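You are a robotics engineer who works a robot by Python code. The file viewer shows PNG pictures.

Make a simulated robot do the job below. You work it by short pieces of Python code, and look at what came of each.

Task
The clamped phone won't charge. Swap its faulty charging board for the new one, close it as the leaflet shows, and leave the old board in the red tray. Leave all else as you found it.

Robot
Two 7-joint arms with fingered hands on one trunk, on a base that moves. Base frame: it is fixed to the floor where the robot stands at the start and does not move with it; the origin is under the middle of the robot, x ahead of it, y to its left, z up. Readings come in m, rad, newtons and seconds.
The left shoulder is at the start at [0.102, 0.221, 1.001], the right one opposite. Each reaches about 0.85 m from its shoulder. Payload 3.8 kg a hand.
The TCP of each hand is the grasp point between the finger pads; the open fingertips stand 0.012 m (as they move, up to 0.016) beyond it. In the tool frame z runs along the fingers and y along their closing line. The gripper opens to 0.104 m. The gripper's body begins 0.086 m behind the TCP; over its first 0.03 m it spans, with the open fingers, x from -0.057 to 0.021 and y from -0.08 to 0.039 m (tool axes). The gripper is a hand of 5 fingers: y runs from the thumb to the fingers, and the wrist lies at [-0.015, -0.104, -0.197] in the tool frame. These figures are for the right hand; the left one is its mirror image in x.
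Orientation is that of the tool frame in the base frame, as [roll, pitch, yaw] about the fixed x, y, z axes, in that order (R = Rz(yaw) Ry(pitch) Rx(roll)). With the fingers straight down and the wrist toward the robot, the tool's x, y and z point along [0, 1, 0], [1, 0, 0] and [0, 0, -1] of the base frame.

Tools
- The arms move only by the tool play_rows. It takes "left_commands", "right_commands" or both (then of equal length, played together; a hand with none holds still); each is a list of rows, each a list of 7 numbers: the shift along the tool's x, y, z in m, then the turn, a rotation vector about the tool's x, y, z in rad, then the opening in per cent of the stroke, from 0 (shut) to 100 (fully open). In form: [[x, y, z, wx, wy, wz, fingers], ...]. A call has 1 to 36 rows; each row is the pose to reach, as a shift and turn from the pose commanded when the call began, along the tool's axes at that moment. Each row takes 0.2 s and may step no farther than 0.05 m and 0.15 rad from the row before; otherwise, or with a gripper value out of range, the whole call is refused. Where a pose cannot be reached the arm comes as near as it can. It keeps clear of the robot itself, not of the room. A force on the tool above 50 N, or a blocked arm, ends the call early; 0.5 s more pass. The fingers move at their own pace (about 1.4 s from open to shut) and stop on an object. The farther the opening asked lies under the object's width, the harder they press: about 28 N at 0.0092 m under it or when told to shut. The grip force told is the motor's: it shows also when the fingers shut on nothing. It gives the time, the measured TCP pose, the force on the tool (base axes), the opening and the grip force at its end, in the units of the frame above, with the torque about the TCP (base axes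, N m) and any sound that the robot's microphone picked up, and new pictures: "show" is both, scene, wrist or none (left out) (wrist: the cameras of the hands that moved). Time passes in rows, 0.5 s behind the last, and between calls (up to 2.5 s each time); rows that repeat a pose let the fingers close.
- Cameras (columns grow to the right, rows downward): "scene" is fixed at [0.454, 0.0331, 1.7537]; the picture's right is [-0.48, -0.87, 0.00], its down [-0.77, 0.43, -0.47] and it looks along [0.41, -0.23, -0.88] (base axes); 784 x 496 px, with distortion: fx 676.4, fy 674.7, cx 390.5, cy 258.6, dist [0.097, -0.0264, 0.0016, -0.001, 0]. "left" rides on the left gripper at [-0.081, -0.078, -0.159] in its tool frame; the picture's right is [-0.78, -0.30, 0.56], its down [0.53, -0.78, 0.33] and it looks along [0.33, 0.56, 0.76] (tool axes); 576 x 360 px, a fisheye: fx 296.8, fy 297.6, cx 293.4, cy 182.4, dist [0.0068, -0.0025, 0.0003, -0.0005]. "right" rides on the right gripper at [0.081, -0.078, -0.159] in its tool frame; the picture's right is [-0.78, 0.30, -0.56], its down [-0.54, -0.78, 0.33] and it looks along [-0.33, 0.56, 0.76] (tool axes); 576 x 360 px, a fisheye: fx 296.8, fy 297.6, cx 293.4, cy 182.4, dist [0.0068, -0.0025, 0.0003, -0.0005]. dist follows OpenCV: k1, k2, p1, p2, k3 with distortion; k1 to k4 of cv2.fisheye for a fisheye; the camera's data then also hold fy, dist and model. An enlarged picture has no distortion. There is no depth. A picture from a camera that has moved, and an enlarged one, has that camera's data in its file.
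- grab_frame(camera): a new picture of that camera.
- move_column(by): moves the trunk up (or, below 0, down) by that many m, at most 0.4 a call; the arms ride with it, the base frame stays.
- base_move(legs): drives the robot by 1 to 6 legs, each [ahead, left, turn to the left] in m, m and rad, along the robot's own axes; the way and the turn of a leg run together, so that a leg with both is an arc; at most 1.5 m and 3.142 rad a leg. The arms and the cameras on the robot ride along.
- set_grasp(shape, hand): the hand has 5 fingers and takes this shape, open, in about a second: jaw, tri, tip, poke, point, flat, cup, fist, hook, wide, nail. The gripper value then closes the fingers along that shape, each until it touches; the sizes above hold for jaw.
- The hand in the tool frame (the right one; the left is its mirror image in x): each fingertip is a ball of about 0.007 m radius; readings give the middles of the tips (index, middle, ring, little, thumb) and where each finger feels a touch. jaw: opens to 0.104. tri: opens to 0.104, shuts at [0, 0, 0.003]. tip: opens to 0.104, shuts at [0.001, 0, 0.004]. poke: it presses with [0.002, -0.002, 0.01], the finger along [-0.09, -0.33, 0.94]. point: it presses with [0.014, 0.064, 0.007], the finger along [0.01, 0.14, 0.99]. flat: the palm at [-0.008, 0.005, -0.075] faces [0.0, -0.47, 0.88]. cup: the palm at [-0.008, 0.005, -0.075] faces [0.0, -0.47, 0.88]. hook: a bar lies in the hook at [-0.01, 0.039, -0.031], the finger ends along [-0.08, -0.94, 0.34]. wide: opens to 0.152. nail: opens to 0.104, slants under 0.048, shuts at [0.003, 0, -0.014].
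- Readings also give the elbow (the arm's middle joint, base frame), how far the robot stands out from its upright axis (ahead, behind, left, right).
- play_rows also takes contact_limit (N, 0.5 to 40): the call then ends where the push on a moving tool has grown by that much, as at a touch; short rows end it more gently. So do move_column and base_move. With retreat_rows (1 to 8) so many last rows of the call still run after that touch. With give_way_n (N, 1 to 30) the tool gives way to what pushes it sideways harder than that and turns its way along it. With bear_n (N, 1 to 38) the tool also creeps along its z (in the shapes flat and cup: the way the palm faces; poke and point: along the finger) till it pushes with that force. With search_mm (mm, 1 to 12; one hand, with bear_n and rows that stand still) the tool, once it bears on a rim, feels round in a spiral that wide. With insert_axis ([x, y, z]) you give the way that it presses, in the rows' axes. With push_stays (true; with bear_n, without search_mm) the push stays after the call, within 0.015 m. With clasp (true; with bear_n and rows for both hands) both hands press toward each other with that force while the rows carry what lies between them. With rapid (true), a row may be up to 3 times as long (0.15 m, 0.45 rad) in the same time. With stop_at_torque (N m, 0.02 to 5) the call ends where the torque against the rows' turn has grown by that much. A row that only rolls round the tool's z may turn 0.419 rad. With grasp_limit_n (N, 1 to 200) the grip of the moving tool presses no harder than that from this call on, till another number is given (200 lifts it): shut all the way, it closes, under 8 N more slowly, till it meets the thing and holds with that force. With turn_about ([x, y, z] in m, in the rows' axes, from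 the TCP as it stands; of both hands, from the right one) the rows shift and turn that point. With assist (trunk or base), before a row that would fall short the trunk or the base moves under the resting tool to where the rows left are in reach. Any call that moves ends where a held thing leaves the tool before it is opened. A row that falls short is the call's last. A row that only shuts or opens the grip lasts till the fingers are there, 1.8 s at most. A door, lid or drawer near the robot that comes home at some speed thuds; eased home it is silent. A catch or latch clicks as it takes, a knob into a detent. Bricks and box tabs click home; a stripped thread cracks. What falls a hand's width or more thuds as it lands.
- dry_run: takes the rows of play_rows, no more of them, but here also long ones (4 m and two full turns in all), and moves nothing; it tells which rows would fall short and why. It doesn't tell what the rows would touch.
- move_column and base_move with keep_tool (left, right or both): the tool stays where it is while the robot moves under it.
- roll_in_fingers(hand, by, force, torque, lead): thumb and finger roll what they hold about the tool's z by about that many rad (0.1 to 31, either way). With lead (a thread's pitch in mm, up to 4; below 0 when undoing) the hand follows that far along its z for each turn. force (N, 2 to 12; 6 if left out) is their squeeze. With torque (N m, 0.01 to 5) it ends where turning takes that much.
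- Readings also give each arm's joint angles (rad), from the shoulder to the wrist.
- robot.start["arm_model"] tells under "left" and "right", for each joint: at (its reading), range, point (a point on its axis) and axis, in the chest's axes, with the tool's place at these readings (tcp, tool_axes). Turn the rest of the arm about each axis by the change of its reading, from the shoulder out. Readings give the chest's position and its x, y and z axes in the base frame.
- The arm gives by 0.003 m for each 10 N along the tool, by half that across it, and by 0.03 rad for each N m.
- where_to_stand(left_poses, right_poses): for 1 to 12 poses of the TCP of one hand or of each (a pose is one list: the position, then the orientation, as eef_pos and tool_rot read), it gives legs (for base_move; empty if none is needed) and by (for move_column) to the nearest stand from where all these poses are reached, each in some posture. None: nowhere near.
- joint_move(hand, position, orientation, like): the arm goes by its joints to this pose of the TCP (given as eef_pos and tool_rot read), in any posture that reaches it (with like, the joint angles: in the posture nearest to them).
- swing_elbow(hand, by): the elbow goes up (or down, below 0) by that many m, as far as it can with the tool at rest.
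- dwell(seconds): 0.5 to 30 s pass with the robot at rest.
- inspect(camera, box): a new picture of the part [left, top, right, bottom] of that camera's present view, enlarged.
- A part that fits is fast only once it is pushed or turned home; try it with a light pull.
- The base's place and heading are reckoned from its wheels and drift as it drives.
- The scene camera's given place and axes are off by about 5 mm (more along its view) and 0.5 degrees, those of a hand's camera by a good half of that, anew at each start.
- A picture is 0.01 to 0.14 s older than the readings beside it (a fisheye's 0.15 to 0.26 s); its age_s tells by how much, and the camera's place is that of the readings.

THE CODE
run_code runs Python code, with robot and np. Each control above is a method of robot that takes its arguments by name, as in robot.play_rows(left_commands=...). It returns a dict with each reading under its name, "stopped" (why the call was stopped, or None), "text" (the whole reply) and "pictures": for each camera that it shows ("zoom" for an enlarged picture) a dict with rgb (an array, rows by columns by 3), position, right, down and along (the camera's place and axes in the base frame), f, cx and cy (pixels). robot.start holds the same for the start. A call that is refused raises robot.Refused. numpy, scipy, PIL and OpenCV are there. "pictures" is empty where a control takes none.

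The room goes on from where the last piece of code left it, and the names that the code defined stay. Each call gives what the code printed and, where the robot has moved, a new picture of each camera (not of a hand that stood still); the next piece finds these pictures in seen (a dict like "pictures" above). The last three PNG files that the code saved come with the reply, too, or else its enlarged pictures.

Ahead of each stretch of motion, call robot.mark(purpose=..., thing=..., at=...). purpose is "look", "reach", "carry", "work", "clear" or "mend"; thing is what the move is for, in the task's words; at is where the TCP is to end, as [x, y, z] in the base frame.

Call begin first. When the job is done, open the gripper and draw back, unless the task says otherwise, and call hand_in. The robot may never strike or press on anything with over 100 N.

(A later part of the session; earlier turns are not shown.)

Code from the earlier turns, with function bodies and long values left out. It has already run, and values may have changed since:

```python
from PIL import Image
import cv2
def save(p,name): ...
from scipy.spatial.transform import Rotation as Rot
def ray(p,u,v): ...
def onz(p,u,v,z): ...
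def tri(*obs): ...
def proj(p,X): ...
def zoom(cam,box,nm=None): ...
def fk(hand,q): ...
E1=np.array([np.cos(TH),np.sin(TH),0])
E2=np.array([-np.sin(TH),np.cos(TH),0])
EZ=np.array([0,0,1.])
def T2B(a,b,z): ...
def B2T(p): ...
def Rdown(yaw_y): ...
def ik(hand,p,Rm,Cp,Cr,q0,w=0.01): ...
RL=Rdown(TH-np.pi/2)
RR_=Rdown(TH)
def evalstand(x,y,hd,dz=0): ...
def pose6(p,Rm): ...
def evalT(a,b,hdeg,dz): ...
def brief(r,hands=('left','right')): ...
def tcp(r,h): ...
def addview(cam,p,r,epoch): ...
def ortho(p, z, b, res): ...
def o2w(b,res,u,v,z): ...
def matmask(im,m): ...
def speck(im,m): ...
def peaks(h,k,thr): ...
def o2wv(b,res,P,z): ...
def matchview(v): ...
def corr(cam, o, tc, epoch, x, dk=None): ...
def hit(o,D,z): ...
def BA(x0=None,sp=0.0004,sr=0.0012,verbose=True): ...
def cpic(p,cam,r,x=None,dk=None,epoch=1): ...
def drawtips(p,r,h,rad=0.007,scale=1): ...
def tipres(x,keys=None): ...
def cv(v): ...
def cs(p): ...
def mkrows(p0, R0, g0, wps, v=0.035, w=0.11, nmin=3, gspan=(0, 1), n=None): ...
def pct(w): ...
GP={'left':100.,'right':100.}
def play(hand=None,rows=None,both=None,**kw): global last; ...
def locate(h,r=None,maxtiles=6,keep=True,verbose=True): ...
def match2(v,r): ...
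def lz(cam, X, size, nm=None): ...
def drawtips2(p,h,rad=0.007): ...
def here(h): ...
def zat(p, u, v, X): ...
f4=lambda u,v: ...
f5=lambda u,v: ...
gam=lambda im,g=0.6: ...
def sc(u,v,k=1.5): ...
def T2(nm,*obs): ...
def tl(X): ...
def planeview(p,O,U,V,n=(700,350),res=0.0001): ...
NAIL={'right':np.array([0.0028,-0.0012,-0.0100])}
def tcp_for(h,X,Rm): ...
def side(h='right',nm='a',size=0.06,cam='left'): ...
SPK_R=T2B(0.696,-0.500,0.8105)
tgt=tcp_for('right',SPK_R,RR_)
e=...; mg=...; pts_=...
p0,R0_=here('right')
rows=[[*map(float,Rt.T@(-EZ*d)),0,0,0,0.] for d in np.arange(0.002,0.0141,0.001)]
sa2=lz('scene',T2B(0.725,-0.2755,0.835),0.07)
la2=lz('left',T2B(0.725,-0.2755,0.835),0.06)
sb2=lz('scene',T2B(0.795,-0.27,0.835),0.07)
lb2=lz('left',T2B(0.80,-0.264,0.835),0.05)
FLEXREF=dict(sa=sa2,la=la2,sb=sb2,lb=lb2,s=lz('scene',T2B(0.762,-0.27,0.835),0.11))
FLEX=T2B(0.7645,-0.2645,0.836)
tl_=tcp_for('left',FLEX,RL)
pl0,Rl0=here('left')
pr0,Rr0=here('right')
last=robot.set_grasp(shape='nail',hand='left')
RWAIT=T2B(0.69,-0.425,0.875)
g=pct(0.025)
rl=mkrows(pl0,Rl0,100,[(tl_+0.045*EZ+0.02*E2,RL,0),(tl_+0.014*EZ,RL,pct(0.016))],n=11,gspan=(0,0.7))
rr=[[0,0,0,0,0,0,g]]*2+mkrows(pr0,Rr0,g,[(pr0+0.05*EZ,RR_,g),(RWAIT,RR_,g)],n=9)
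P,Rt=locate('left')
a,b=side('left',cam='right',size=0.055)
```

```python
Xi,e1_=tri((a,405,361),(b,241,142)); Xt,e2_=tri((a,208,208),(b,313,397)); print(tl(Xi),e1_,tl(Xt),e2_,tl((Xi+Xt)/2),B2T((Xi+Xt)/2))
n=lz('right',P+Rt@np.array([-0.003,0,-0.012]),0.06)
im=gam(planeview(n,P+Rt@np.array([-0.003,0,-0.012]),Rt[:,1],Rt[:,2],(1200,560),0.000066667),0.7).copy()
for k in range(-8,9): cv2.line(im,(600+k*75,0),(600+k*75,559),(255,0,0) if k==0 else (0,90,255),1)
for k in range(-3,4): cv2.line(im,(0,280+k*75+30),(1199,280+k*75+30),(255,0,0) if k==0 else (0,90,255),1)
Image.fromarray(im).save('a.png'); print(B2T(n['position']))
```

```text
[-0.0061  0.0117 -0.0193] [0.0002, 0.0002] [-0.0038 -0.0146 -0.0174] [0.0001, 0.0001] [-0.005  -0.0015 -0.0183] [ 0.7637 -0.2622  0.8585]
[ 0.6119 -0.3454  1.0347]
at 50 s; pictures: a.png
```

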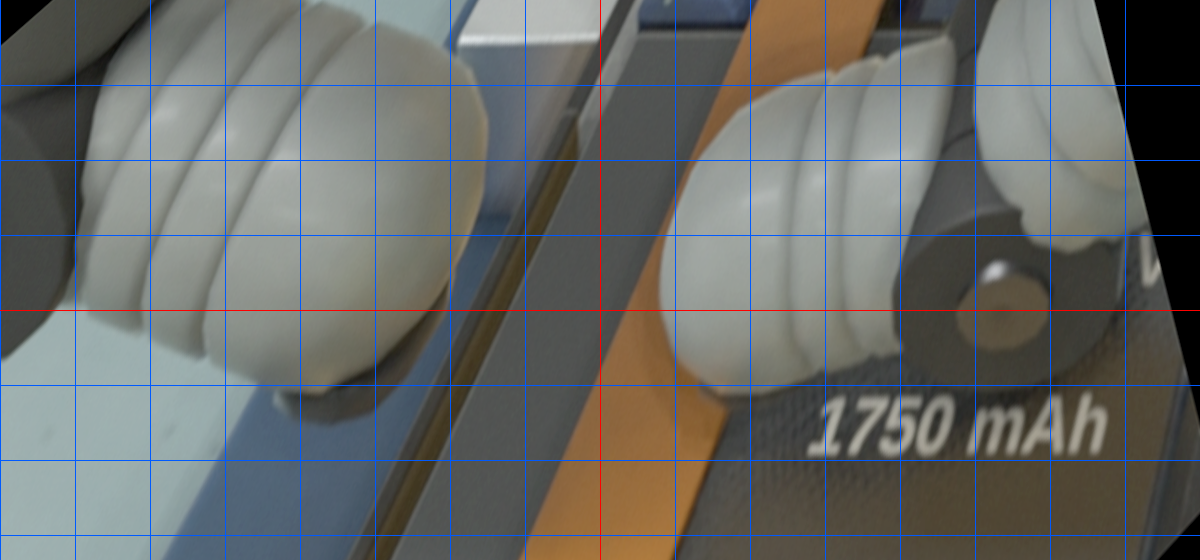

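```python
NAIL['left']=np.array([-0.0048,-0.0014,-0.0099])
def nail(h): 
    P,Rt=here(h); return P+Rt@NAIL[h]
tgt=tcp_for('left',FLEX,RL)
robot.mark(purpose='reach',thing='the flex cable',at=list(map(float,tgt)))
p0,R0_=here('left'); g=GP['left']
play('left',mkrows(p0,R0_,g,[(tgt+0.003*EZ,RL,g)],n=3))
P,Rt=locate('left'); print('nail',B2T(nail('left')))
d=Rt.T@((FLEX-nail('left'))*[1,1,0]); d=d if np.linalg.norm(d)>0.001 else d*0
play('left',[[float(d[0]),float(d[1]),0,0,0,0,g]]*4,bear_n=3); print(last['left_fingertips'],last.get('left_touch'))
P,Rt=locate('left'); print('nail',B2T(nail('left'))); locate('right',keep=False)
a,b=side('left',cam='right',size=0.055)
```

```text
stopped: None t 50.6
left T [ 0.7698 -0.2655  0.8267] B [0.8098, -0.0855, 0.8267] rot [3.141, -0.004, 0.226] F [-0.5, -1.1, -0.5] M [-0.01, 0.0, 0.0] w 0.016 gf 0.0 elb [0.7772 0.1669 1.0266]
TEXT: ["left joints allow a turn about the tool's z of: [1.92, -3.142]"]
locate left n [70, 31, 28, 22, 49] dk [ 1.15 -0.11  0.78 -1.92  1.09  2.63] sd [0.02 0.01 0.03] med 0.16 TCP [ 0.7682 -0.264   0.8293] rot err(T,mrad) [ 0.5 -4.4 -0.1]
nail [ 0.7633 -0.2626  0.8392]
stopped: None t 51.8
left T [ 0.7709 -0.2669  0.8245] B [0.8112, -0.0866, 0.8245] rot [3.136, -0.008, 0.228] F [0.7, 1.0, 2.6] M [-0.02, 0.0, -0.03] w 0.0164 gf 0.0 elb [0.7771 0.1662 1.0257]
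TEXT: ["left joints allow a turn about the tool's z of: [1.92, -3.142]"]
[[-0.0027, 0.015, -0.0136], [0.0099, -0.0038, -0.0474], [0.0253, -0.007, -0.0556], [0.0358, -0.0081, -0.0609], [-0.0012, -0.0156, -0.0153]] [[-0.0063, 0.0174, -0.0065], None, None, None, [-0.0032, -0.0168, -0.008]]
locate left n [68, 33, 34, 21] dk [ 2.35 -0.1   0.44 -1.6  -0.15  2.14] sd [0.02 0.01 0.03] med 0.12 TCP [ 0.7693 -0.2666  0.8266] rot err(T,mrad) [-3.3 -8.6  1.5]
nail [ 0.7645 -0.2652  0.8365]
locate right n [58, 26, 28, 18, 51, 18] dk [-1.56 -0.28  1.4   0.58  0.84  1.41] sd [0.02 0.03 0.04] med 0.25 TCP [ 0.6916 -0.4252  0.8745] rot err(T,mrad) [-2.6  3.7 -2.3]
at 52 s; pictures: scene, left, a.png
```

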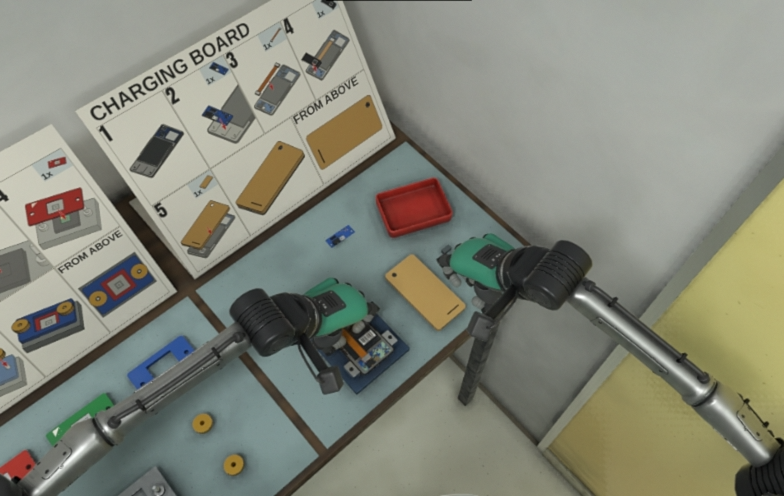

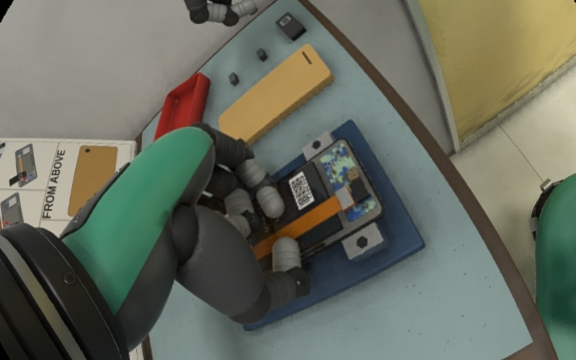

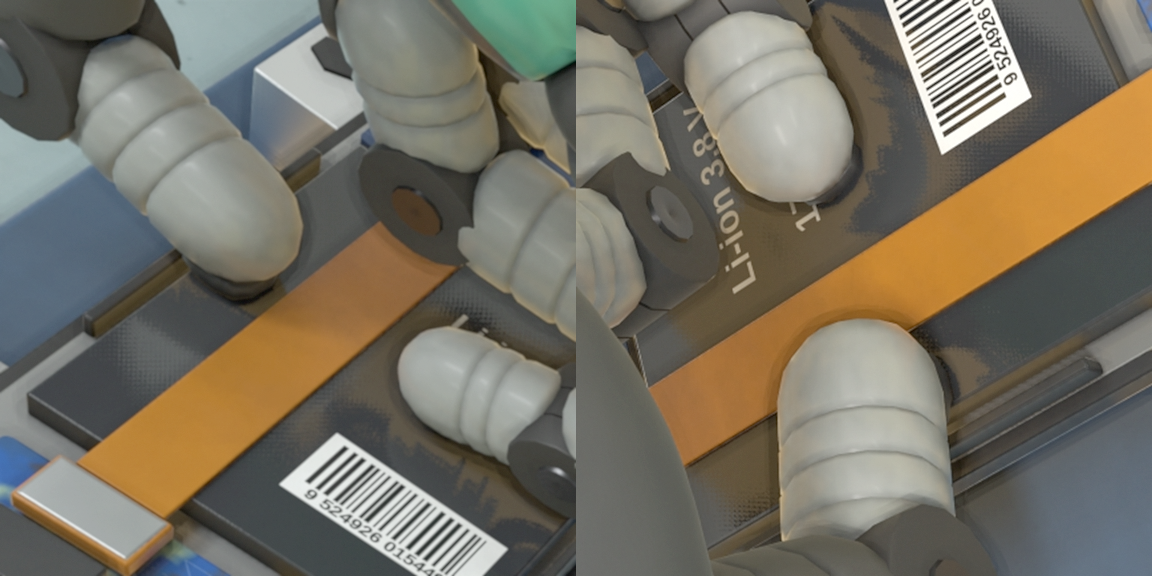

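```python
play('left',[[0,0,0,0,0,0,0.]],bear_n=3,grasp_limit_n=6); print(last['left_fingertips'],last.get('left_touch'))
P,Rt=locate('left'); print('nail',B2T(nail('left'))); locate('right',keep=False)
FLEX_SEAT=(P.copy(),Rt.copy()); FLEX_PICS=side('left',cam='right',size=0.05)
FLEXREF['own']=lz('left',T2B(0.735,-0.2645,0.837),0.05,'b')
```

```text
stopped: None t 52.5
left T [ 0.7701 -0.2703  0.8246] B [0.8112, -0.0901, 0.8246] rot [3.134, -0.005, 0.228] F [0.2, -1.6, 4.3] M [-0.01, 0.05, 0.01] w 0.009 gf 0.1 elb [0.778  0.1686 1.0255]
TEXT: ["left joints allow a turn about the tool's z of: [1.92, -3.142]"]
[[-0.0047, 0.0091, -0.0148], [0.0099, -0.0038, -0.0474], [0.0253, -0.007, -0.0556], [0.0358, -0.0081, -0.0609], [-0.0012, -0.0134, -0.0154]] [[-0.0064, 0.0134, -0.0073], None, None, None, None]
locate left n [69, 33, 27, 21] dk [ 2.43 -0.21  0.57 -0.57  0.27  1.61] sd [0.02 0.02 0.03] med 0.15 TCP [ 0.7696 -0.2699  0.8262] rot err(T,mrad) [-5.3 -5.8  1.7]
nail [ 0.7648 -0.2684  0.8361]
locate right n [60, 24, 25, 20, 50] dk [-1.79 -1.11  1.56  0.26  1.17  1.68] sd [0.02 0.03 0.04] med 0.19 TCP [ 0.6914 -0.425   0.8745] rot err(T,mrad) [-1.   2.9 -2.1]
at 52 s; pictures: scene, left, a.png, b.png
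```

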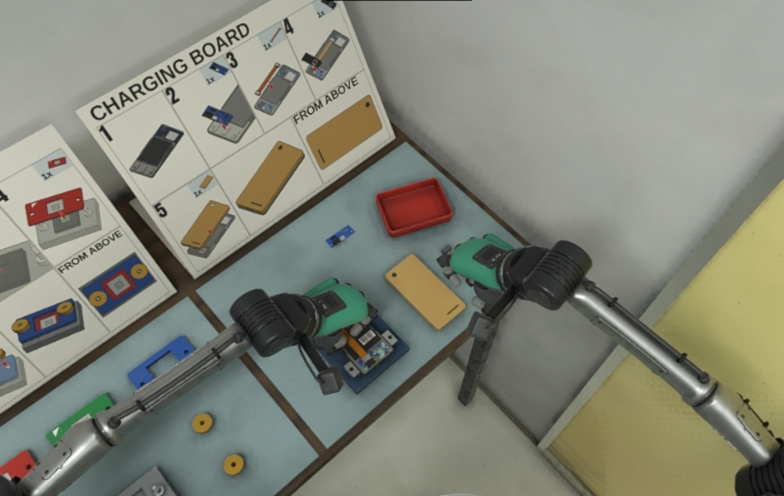

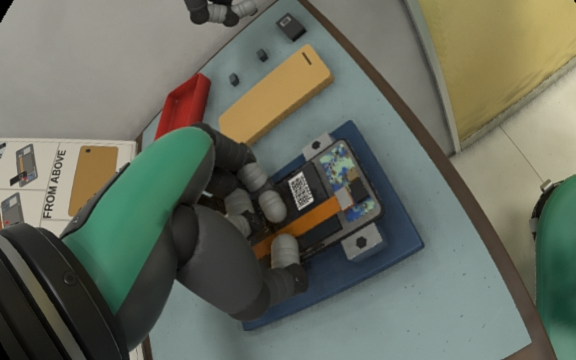

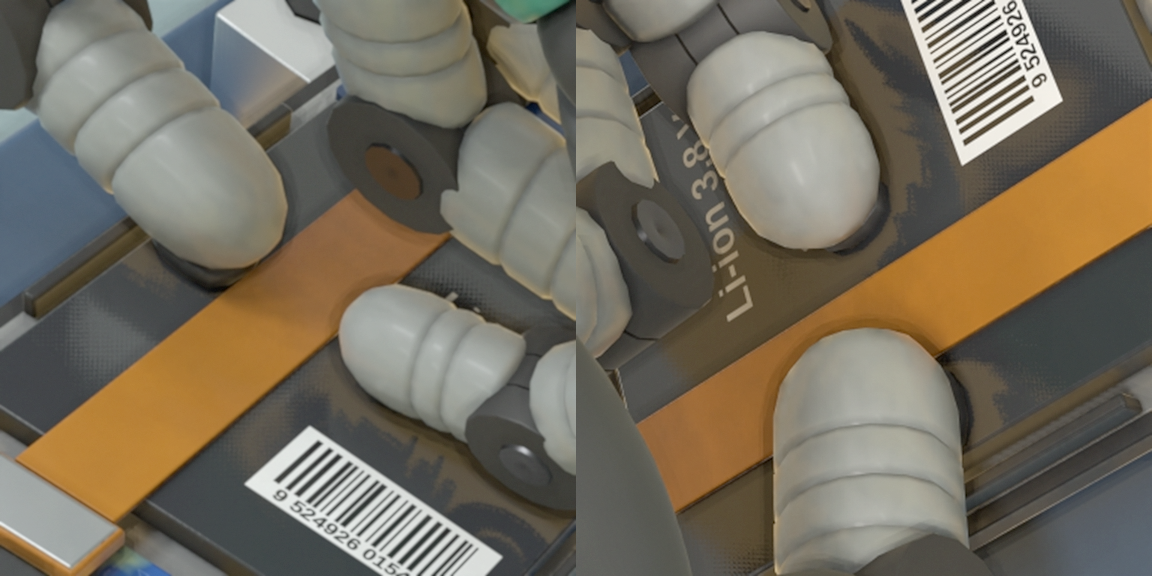

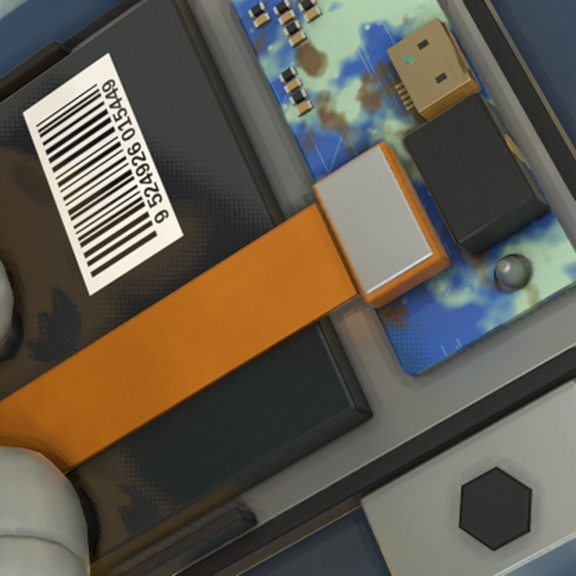

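```python
rows=[[0,-0.001,0,0,0,0,0.],[0,-0.002,0,0,0,0,0.]]+[[0,-0.002,0,0,0,0,0.]]*3
play('left',rows,bear_n=2.5,grasp_limit_n=6); print(last['left_fingertips'],last.get('left_touch'))
P,Rt=locate('left'); print('nail',B2T(nail('left'))); locate('right',keep=False)
FLEX_SEAT=(P.copy(),Rt.copy()); FLEX_PICS=side('left',cam='right',size=0.05)
```

```text
stopped: None t 54.0
left T [ 0.7701 -0.2676  0.8238] B [0.8106, -0.0875, 0.8238] rot [3.137, -0.006, 0.227] F [0.5, -2.1, 3.0] M [-0.01, 0.03, 0.01] w 0.0 gf 6.1 elb [0.7758 0.1699 1.0265]
TEXT: ["left joints allow a turn about the tool's z of: [1.92, -3.142]"]
[[-0.0056, 0.0032, -0.0143], [0.0084, -0.0034, -0.057], [0.0258, -0.0059, -0.063], [0.0367, -0.0059, -0.069], [-0.0028, -0.0084, -0.0162]] [[-0.0055, 0.0007, -0.0119], None, None, None, None]
locate left n [69, 30, 27, 22] dk [ 1.78  0.31  0.45 -0.93 -0.12  1.81] sd [0.02 0.01 0.03] med 0.13 TCP [ 0.7692 -0.2675  0.8256] rot err(T,mrad) [-2.8 -6.1  0.5]
nail [ 0.7643 -0.2661  0.8355]
locate right n [60, 25, 23, 20, 50] dk [-1.42 -0.7   1.37  0.41  0.8   1.53] sd [0.02 0.03 0.04] med 0.19 TCP [ 0.6914 -0.4254  0.8745] rot err(T,mrad) [-0.5  3.2 -2.3]
at 54 s; pictures: scene, left, a.png
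```

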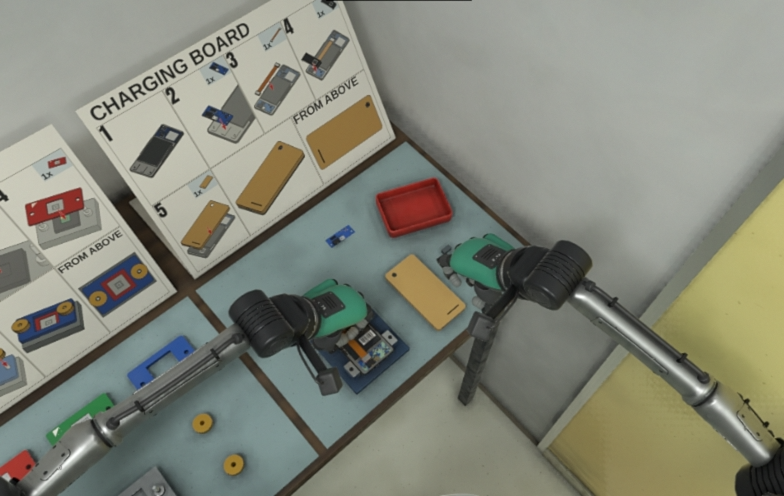

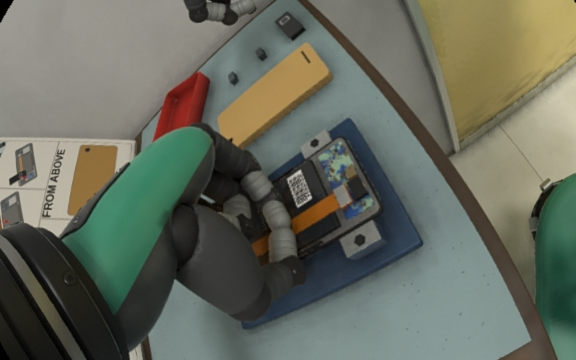

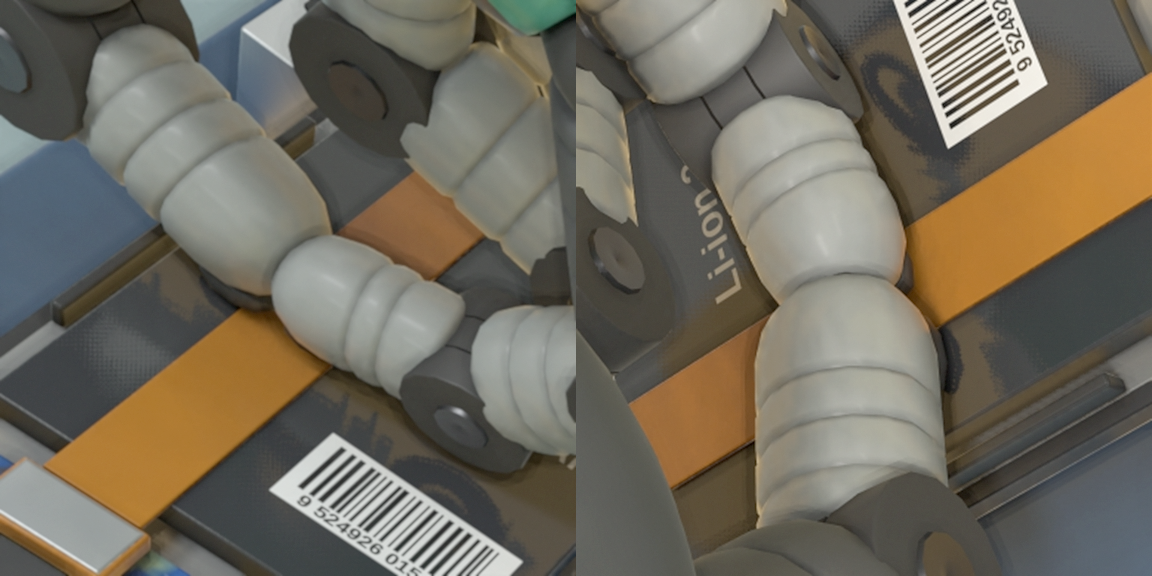

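```python
PLUGN=T2B(0.7252,-0.2645,0.8334)
tgt=tcp_for('left',PLUGN,RL)
robot.mark(purpose='mend',thing="the flex cable's plug",at=list(map(float,tgt)))
p0,R0_=here('left'); g=pct(0.019)
rows=mkrows(p0,R0_,0,[(p0+0.011*EZ,RL,g),(tgt+0.017*EZ,RL,g),(tgt+0.007*EZ,RL,g)],n=7,gspan=(0.15,0.7))
play('left',rows)
P,Rt=locate('left'); print('nail',B2T(nail('left')),last['left_fingertips']); locate('right',keep=False)
a,b=side('left',cam='right',size=0.05)
Xi,Xt=[P+Rt@(NAIL['left']+np.array([0,s*0.0165,-0.0084])) for s in (1,-1)]
print(proj(a,[Xi,Xt]),proj(b,[Xi,Xt]))
```

```text
stopped: None t 55.7
left T [ 0.7318 -0.2643  0.8285] B [0.7725, -0.0929, 0.8285] rot [3.139, 0.008, 0.228] F [0.7, 0.2, 0.0] M [-0.02, 0.0, -0.01] w 0.0183 gf 0.1 elb [0.7729 0.1709 1.0204]
TEXT: ["left joints allow a turn about the tool's z of: [2.793, -2.793]"]
locate left n [67, 31, 18, 16] dk [-1.38 -1.55  0.55  1.33 -0.97  3.65] sd [0.02 0.02 0.03] med 0.18 TCP [ 0.7329 -0.2655  0.8322] rot err(T,mrad) [-4.3  6.8  1.7]
nail [ 0.7281 -0.2641  0.8421] [[-0.0034, 0.017, -0.0131], [0.0089, -0.0041, -0.0469], [0.0249, -0.0071, -0.0555], [0.0372, -0.0077, -0.0624], [-0.0027, -0.0171, -0.0151]]
locate right n [72, 22, 28, 19, 50] dk [-1.44 -0.63  1.48  0.31  0.82  1.53] sd [0.02 0.03 0.04] med 0.25 TCP [ 0.6915 -0.4254  0.8744] rot err(T,mrad) [-0.5  3.3 -2.2]
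[[462.8442 374.4018]
 [178.1192 190.3915]] [[207.8355 109.8451]
 [308.4555 435.3705]]
at 56 s; pictures: scene, left, a.png
```

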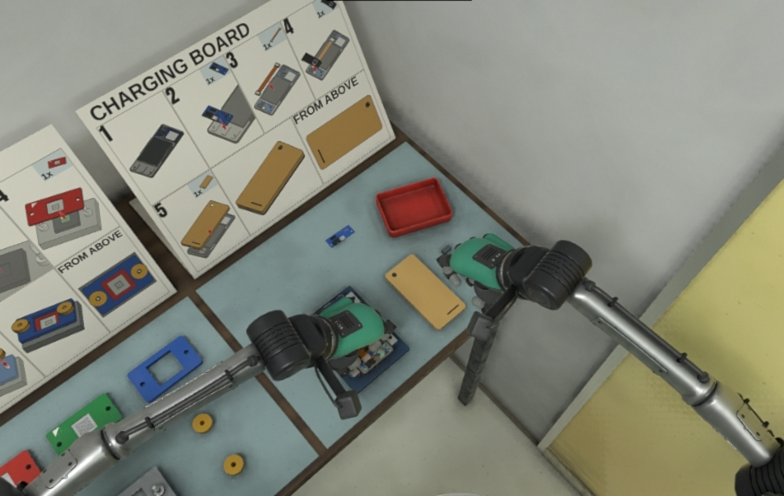

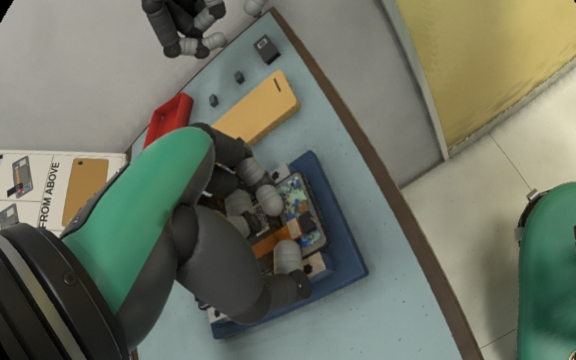

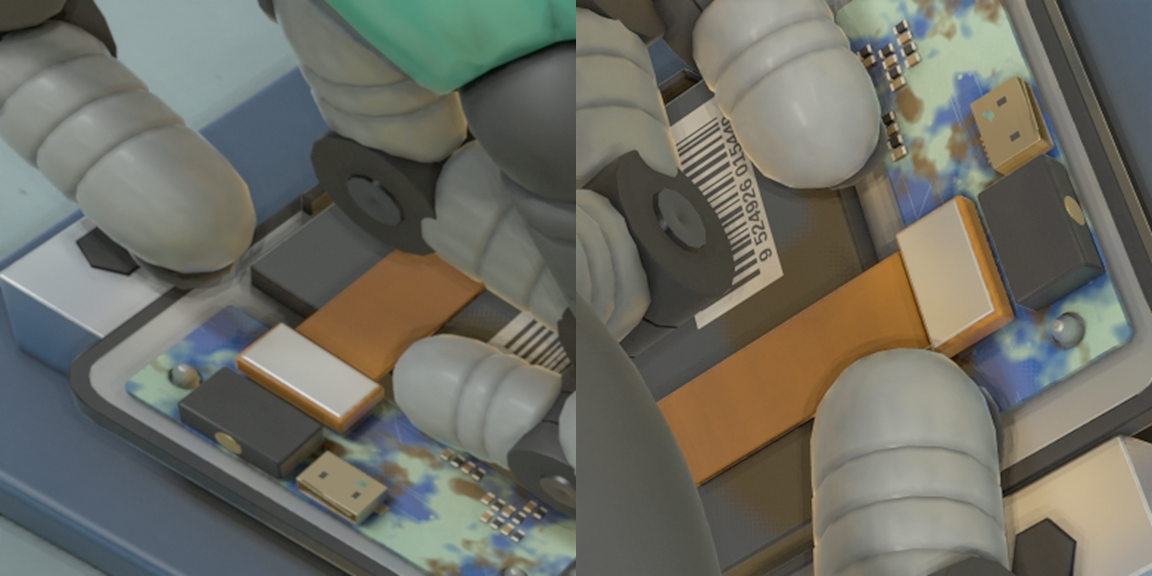

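```python
Xi,e1_=tri((a,450,388),(b,229,116)); Xt,e2_=tri((a,184,203),(b,330,441)); print(tl(Xi),e1_,tl(Xt),e2_,tl((Xi+Xt)/2),B2T((Xi+Xt)/2))
X=onz(a,238,357,0.8371); print('plug corner',B2T(X),zat(a,239,372,X)); X=onz(a,340,423,0.8371); print(B2T(X),zat(a,337,434,X))
NAIL['left']=np.array([-0.0058,-0.0014,-0.0097])
PLUGN=T2B(0.7248,-0.2645,0.8334)
tgt=tcp_for('left',PLUGN,RL)
robot.mark(purpose='reach',thing="the flex cable's plug",at=list(map(float,tgt)))
p0,R0_=here('left'); g=GP['left']
play('left',mkrows(p0,R0_,g,[(tgt+0.0035*EZ,Rot.from_rotvec(-0.000*E1).as_matrix()@RL,g)],n=3))
P,Rt=locate('left'); print('nail',B2T(nail('left')))
a,b=side('left',cam='right',size=0.05)
```

```text
[-0.0059  0.0145 -0.0163] [0.0003, 0.0003] [-0.0045 -0.0179 -0.0155] [0.0004, 0.0004] [-0.0052 -0.0017 -0.0159] [ 0.7278 -0.2638  0.8481]
plug corner [ 0.721  -0.2584  0.8371] (np.float64(0.8340189124139679), np.float64(4.623215039622208e-05))
[ 0.7207 -0.2708  0.8371] (np.float64(0.8345679804429217), np.float64(0.0003194293864399112))
stopped: None t 56.6
left T [ 0.7307 -0.2631  0.824 ] B [0.7712, -0.092, 0.824] rot [-3.141, 0.001, 0.228] F [-0.4, 0.1, 1.7] M [-0.03, 0.01, 0.0] w 0.0189 gf 0.1 elb [0.7729 0.1696 1.0178]
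TEXT: ["left joints allow a turn about the tool's z of: [2.793, -2.793]"]
locate left n [68, 25, 18, 17] dk [ 1.19 -0.62  2.06  0.34 -1.57  2.95] sd [0.02 0.02 0.03] med 0.16 TCP [ 0.7307 -0.2647  0.827 ] rot err(T,mrad) [1.6 0.1 3.2]
nail [ 0.7249 -0.2634  0.8367]
at 57 s; pictures: scene, left, a.png
```

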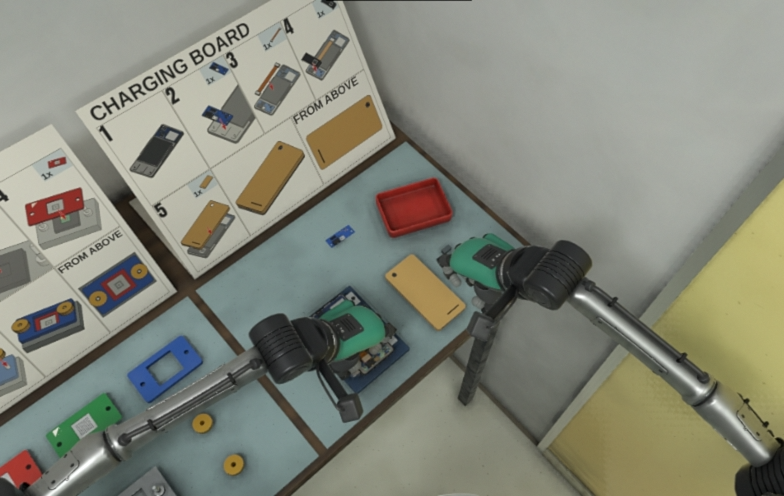

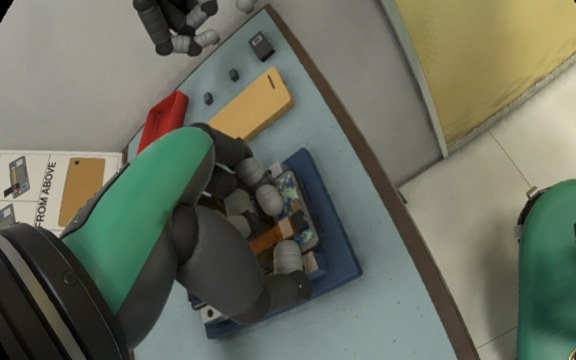

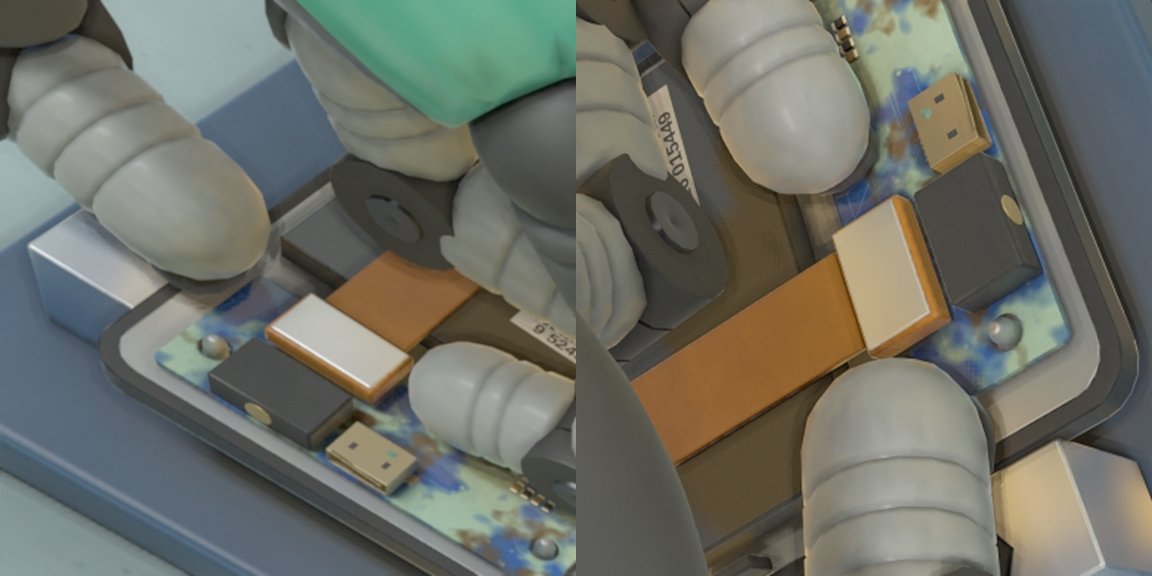

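```python
g=GP['left']
play('left',[[0,0,0,0,0,0,g]]*4,bear_n=2); print(last['left_fingertips'],last.get('left_touch'))
P,Rt=locate('left'); print('nail',B2T(nail('left')))
a,b=side('left',cam='right',size=0.05)
```

```text
stopped: None t 57.5
left T [ 0.7308 -0.2633  0.8235] B [0.7713, -0.0922, 0.8235] rot [-3.141, 0.001, 0.228] F [-1.0, -0.2, 2.0] M [-0.02, 0.02, 0.01] w 0.0191 gf 0.0 elb [0.7729 0.1696 1.0178]
TEXT: ["left joints allow a turn about the tool's z of: [2.793, -2.793]"]
[[-0.0026, 0.0169, -0.0131], [0.0085, -0.0034, -0.0472], [0.0249, -0.0071, -0.0555], [0.0359, -0.0071, -0.0625], [-0.0027, -0.0171, -0.0151]] [[-0.0059, 0.0137, -0.0068], None, None, None, None]
locate left n [71, 32, 17, 17] dk [-0.13 -1.9   2.07  0.14 -0.85  1.58] sd [0.02 0.02 0.03] med 0.19 TCP [ 0.7307 -0.2642  0.8251] rot err(T,mrad) [ 0.  -0.8  3.2]
nail [ 0.7249 -0.2628  0.8348]
at 58 s; pictures: scene, a.png
```

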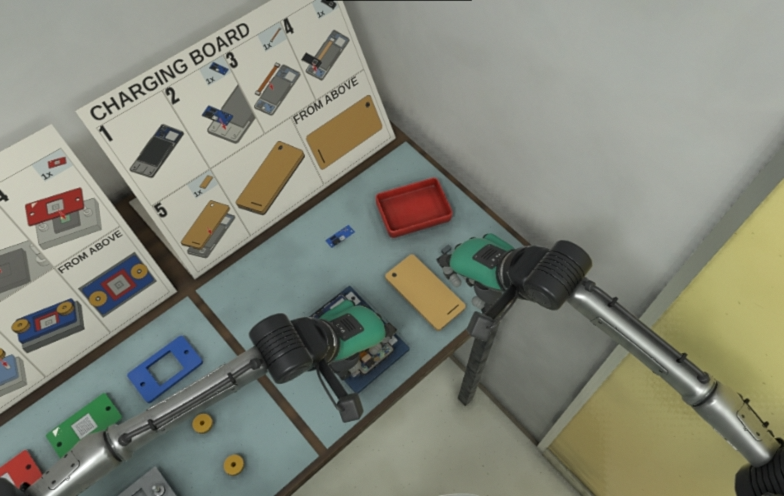

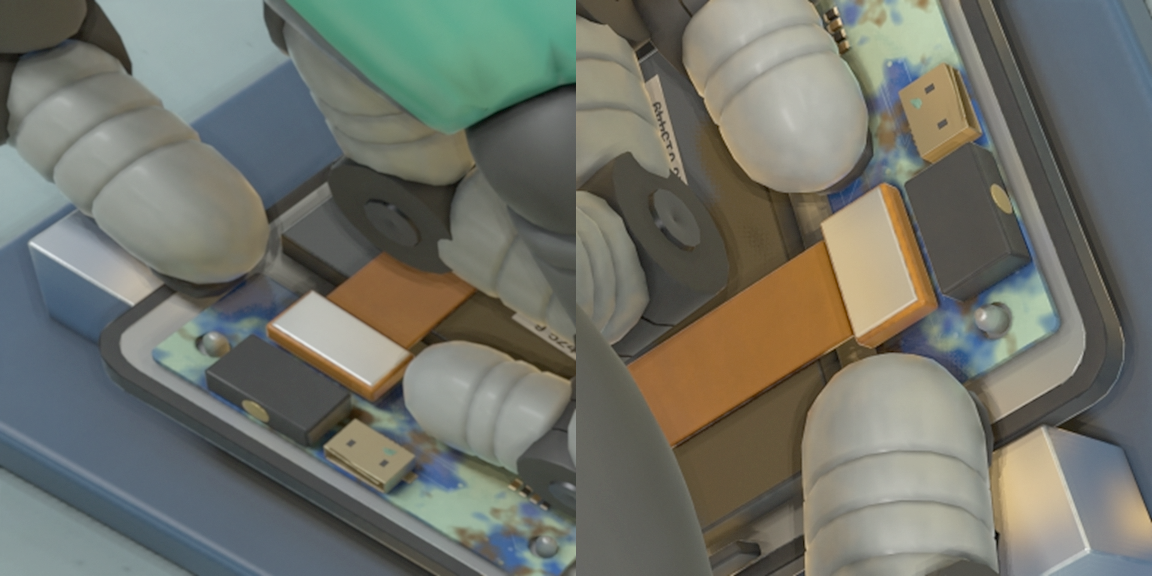

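```python
play('left',[[0,0,0,0,0,0,0.]]*4,bear_n=3,grasp_limit_n=10); print(last['left_fingertips'],last.get('left_touch'))
P,Rt=locate('left'); print('nail',B2T(nail('left'))); locate('right',keep=False)
FLEX_SEAT=(P.copy(),Rt.copy()); FLEX_PICS=side('left',cam='right',size=0.05)
lz('scene',T2B(0.78,-0.2645,0.837),0.1,'b');
```

```text
stopped: None t 59.2
left T [ 0.7284 -0.2638  0.8233] B [0.7691, -0.0932, 0.8233] rot [3.141, 0.001, 0.226] F [0.3, -3.5, 2.8] M [0.01, -0.03, 0.04] w 0.0086 gf 10.3 elb [0.7729 0.1696 1.0178]
TEXT: ["left joints allow a turn about the tool's z of: [2.793, -2.793]"]
[[-0.0034, 0.0116, -0.0134], [0.008, -0.0036, -0.0545], [0.0246, -0.007, -0.0626], [0.0351, -0.0067, -0.0678], [-0.0022, -0.0123, -0.0161]] [[-0.0013, 0.0079, -0.008], None, None, None, [-0.0004, -0.0065, -0.0072]]
locate left n [69, 25, 17, 16] dk [ 1.4  -2.61  1.15 -0.11 -0.15  1.28] sd [0.02 0.02 0.03] med 0.18 TCP [ 0.7283 -0.2639  0.8246] rot err(T,mrad) [ 0.2 -1.9  0.3]
nail [ 0.7225 -0.2625  0.8343]
locate right n [72, 20, 27, 19, 45] dk [-1.53 -0.57  1.34  0.29  0.79  1.58] sd [0.02 0.03 0.04] med 0.19 TCP [ 0.6913 -0.4256  0.8744] rot err(T,mrad) [-0.6  3.4 -2.3]
at 59 s; pictures: scene, left, a.png, b.png
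```

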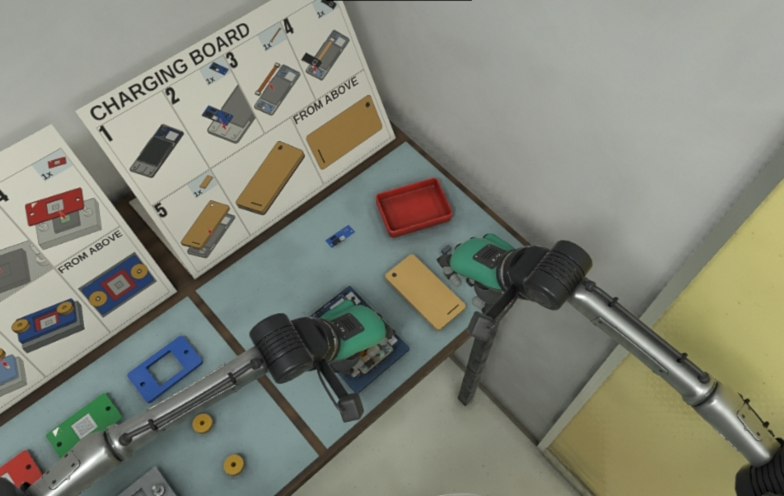

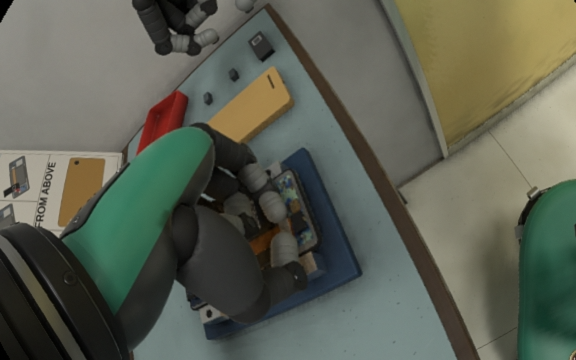

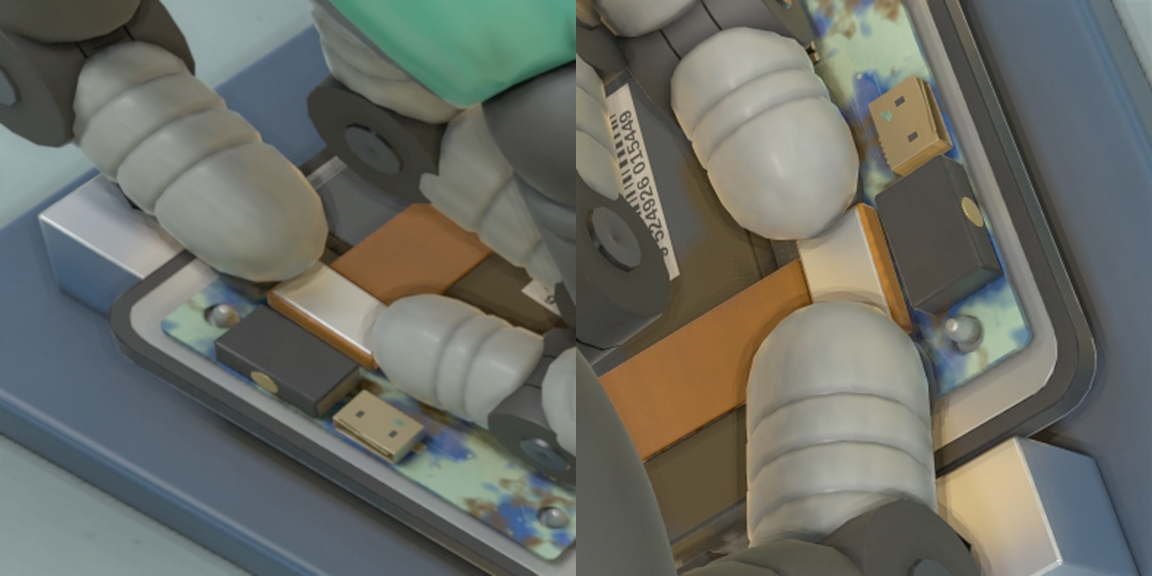

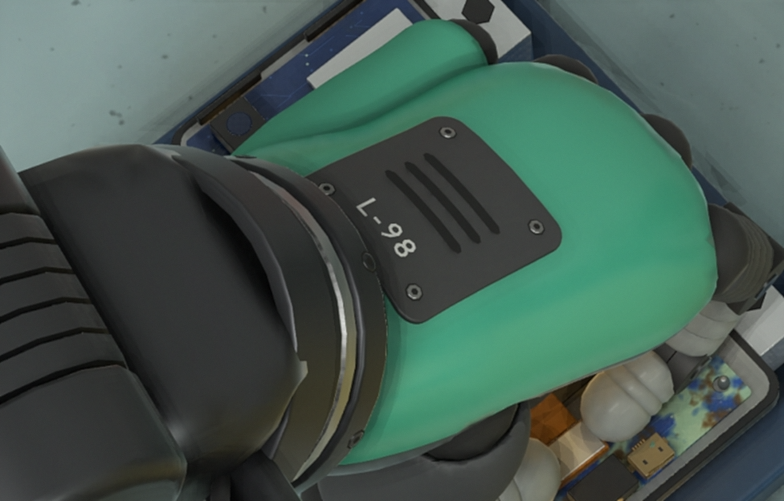

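```python
robot.mark(purpose='work',thing='the flex cable',at=list(map(float,P+0.008*EZ)))
rows=[[*map(float,Rt.T@(EZ*d-E2*min(d/0.003,1)*0.001)),0,0,0,0.] for d in np.arange(0.001,0.0081,0.001)]
play('left',rows,contact_limit=18); print(last['left_fingertips'],last.get('left_touch'))
P,Rt=locate('left'); print('nail',B2T(nail('left'))); locate('right',keep=False)
side('left',cam='right',size=0.06)
lz('right',T2B(0.79,-0.2645,0.837),0.07,'b');
```

```text
stopped: None t 61.2
left T [ 0.7282 -0.2653  0.8286] B [0.7692, -0.0947, 0.8286] rot [3.139, -0.005, 0.223] F [-0.6, 0.8, 0.1] M [0.03, 0.0, 0.02] w 0.0068 gf 9.8 elb [0.772  0.1678 1.0217]
TEXT: ["left joints allow a turn about the tool's z of: [2.967, -2.793]", 'heard: pop']
[[-0.0041, 0.0099, -0.0122], [0.0083, -0.0023, -0.0591], [0.0249, -0.0049, -0.0642], [0.0365, -0.006, -0.0696], [-0.0031, -0.0133, -0.0149]] [[-0.001, 0.0052, -0.0062], None, None, None, [-0.0001, -0.0082, -0.0079]]
locate left n [68, 30, 18, 17] dk [-1.   -0.25  1.86 -0.19  0.46  0.75] sd [0.02 0.02 0.03] med 0.18 TCP [ 0.7281 -0.2648  0.8293] rot err(T,mrad) [-3.6 -5.  -2. ]
nail [ 0.7223 -0.2634  0.839 ]
locate right n [71, 24, 28, 22, 51] dk [-1.5  -0.68  1.28  0.24  0.92  1.56] sd [0.02 0.03 0.04] med 0.18 TCP [ 0.6915 -0.4253  0.8745] rot err(T,mrad) [-0.6  3.3 -2.4]
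at 61 s; pictures: scene, left, a.png, b.png
```

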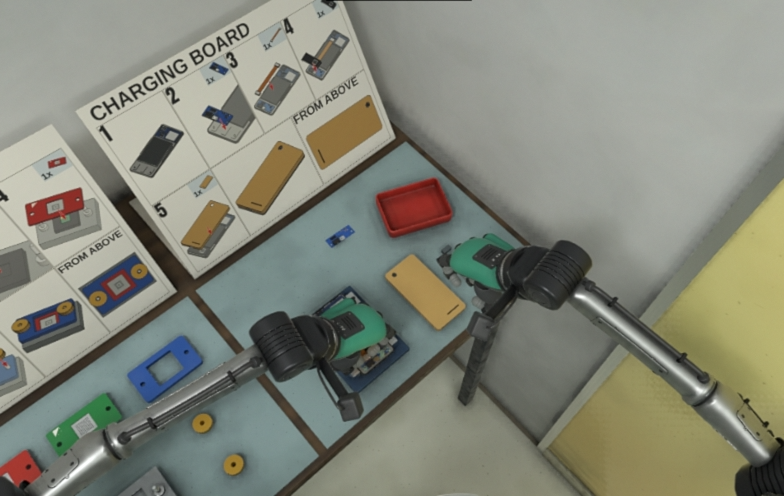

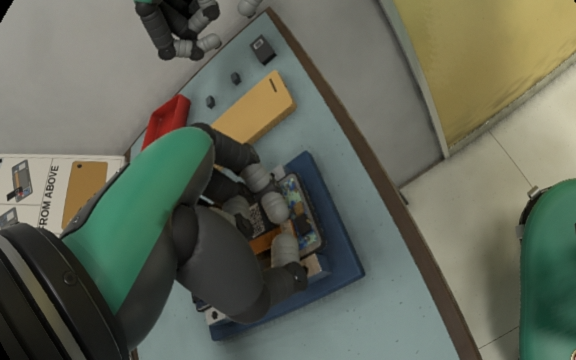

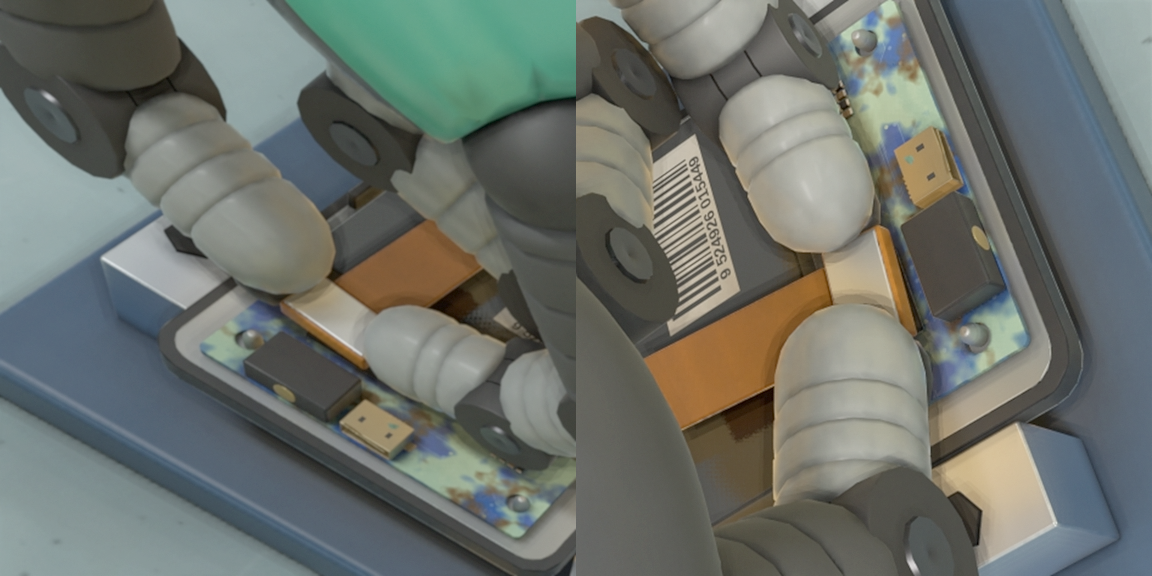

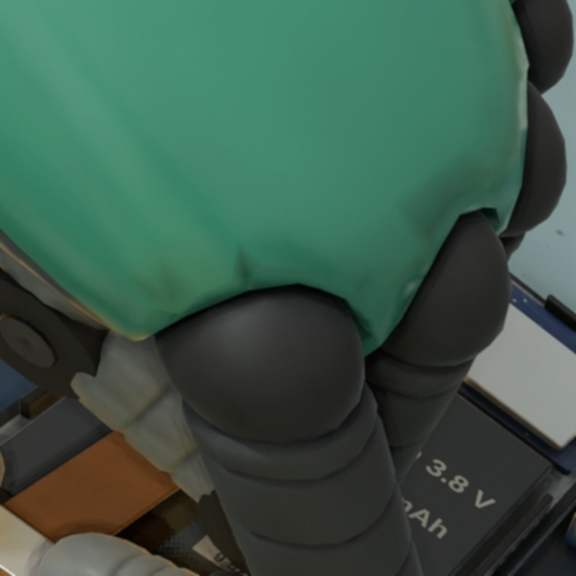

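```python
def orange(im):
    f=im.astype(np.float32)+1
    return (f[...,0]-f[...,2])/(f[...,0]+f[...,2])
def rib_edges(p,z,e1rng,e2c=-0.2645,half=0.012,show=None):
    b=(e1rng[0],e1rng[1],e2c-half,e2c+half); res=0.00005
    im,m=ortho(p,z,b,res); o=cv2.GaussianBlur(orange(im),(0,0),1.5); br=cv2.GaussianBlur(im[...,0].astype(np.float32),(0,0),1.5)
    return im,b,res
Pl=lz('left',T2B(0.742,-0.2645,0.839),0.045); Pr=lz('right',T2B(0.738,-0.2645,0.839),0.045)
ims=[gam(rib_edges(p,z,(0.717,0.765))[0],0.7) for p,z in [(FLEX_PICS[1],0.8364),(Pl,0.840),(Pr,0.840)]]
Image.fromarray(np.hstack(ims)).save('a.png'); print(B2T(Pl['position']),B2T(Pr['position']))
```

```text
[ 0.6464 -0.1853  0.9832] [ 0.6122 -0.3458  1.0346]
at 61 s; pictures: a.png
```

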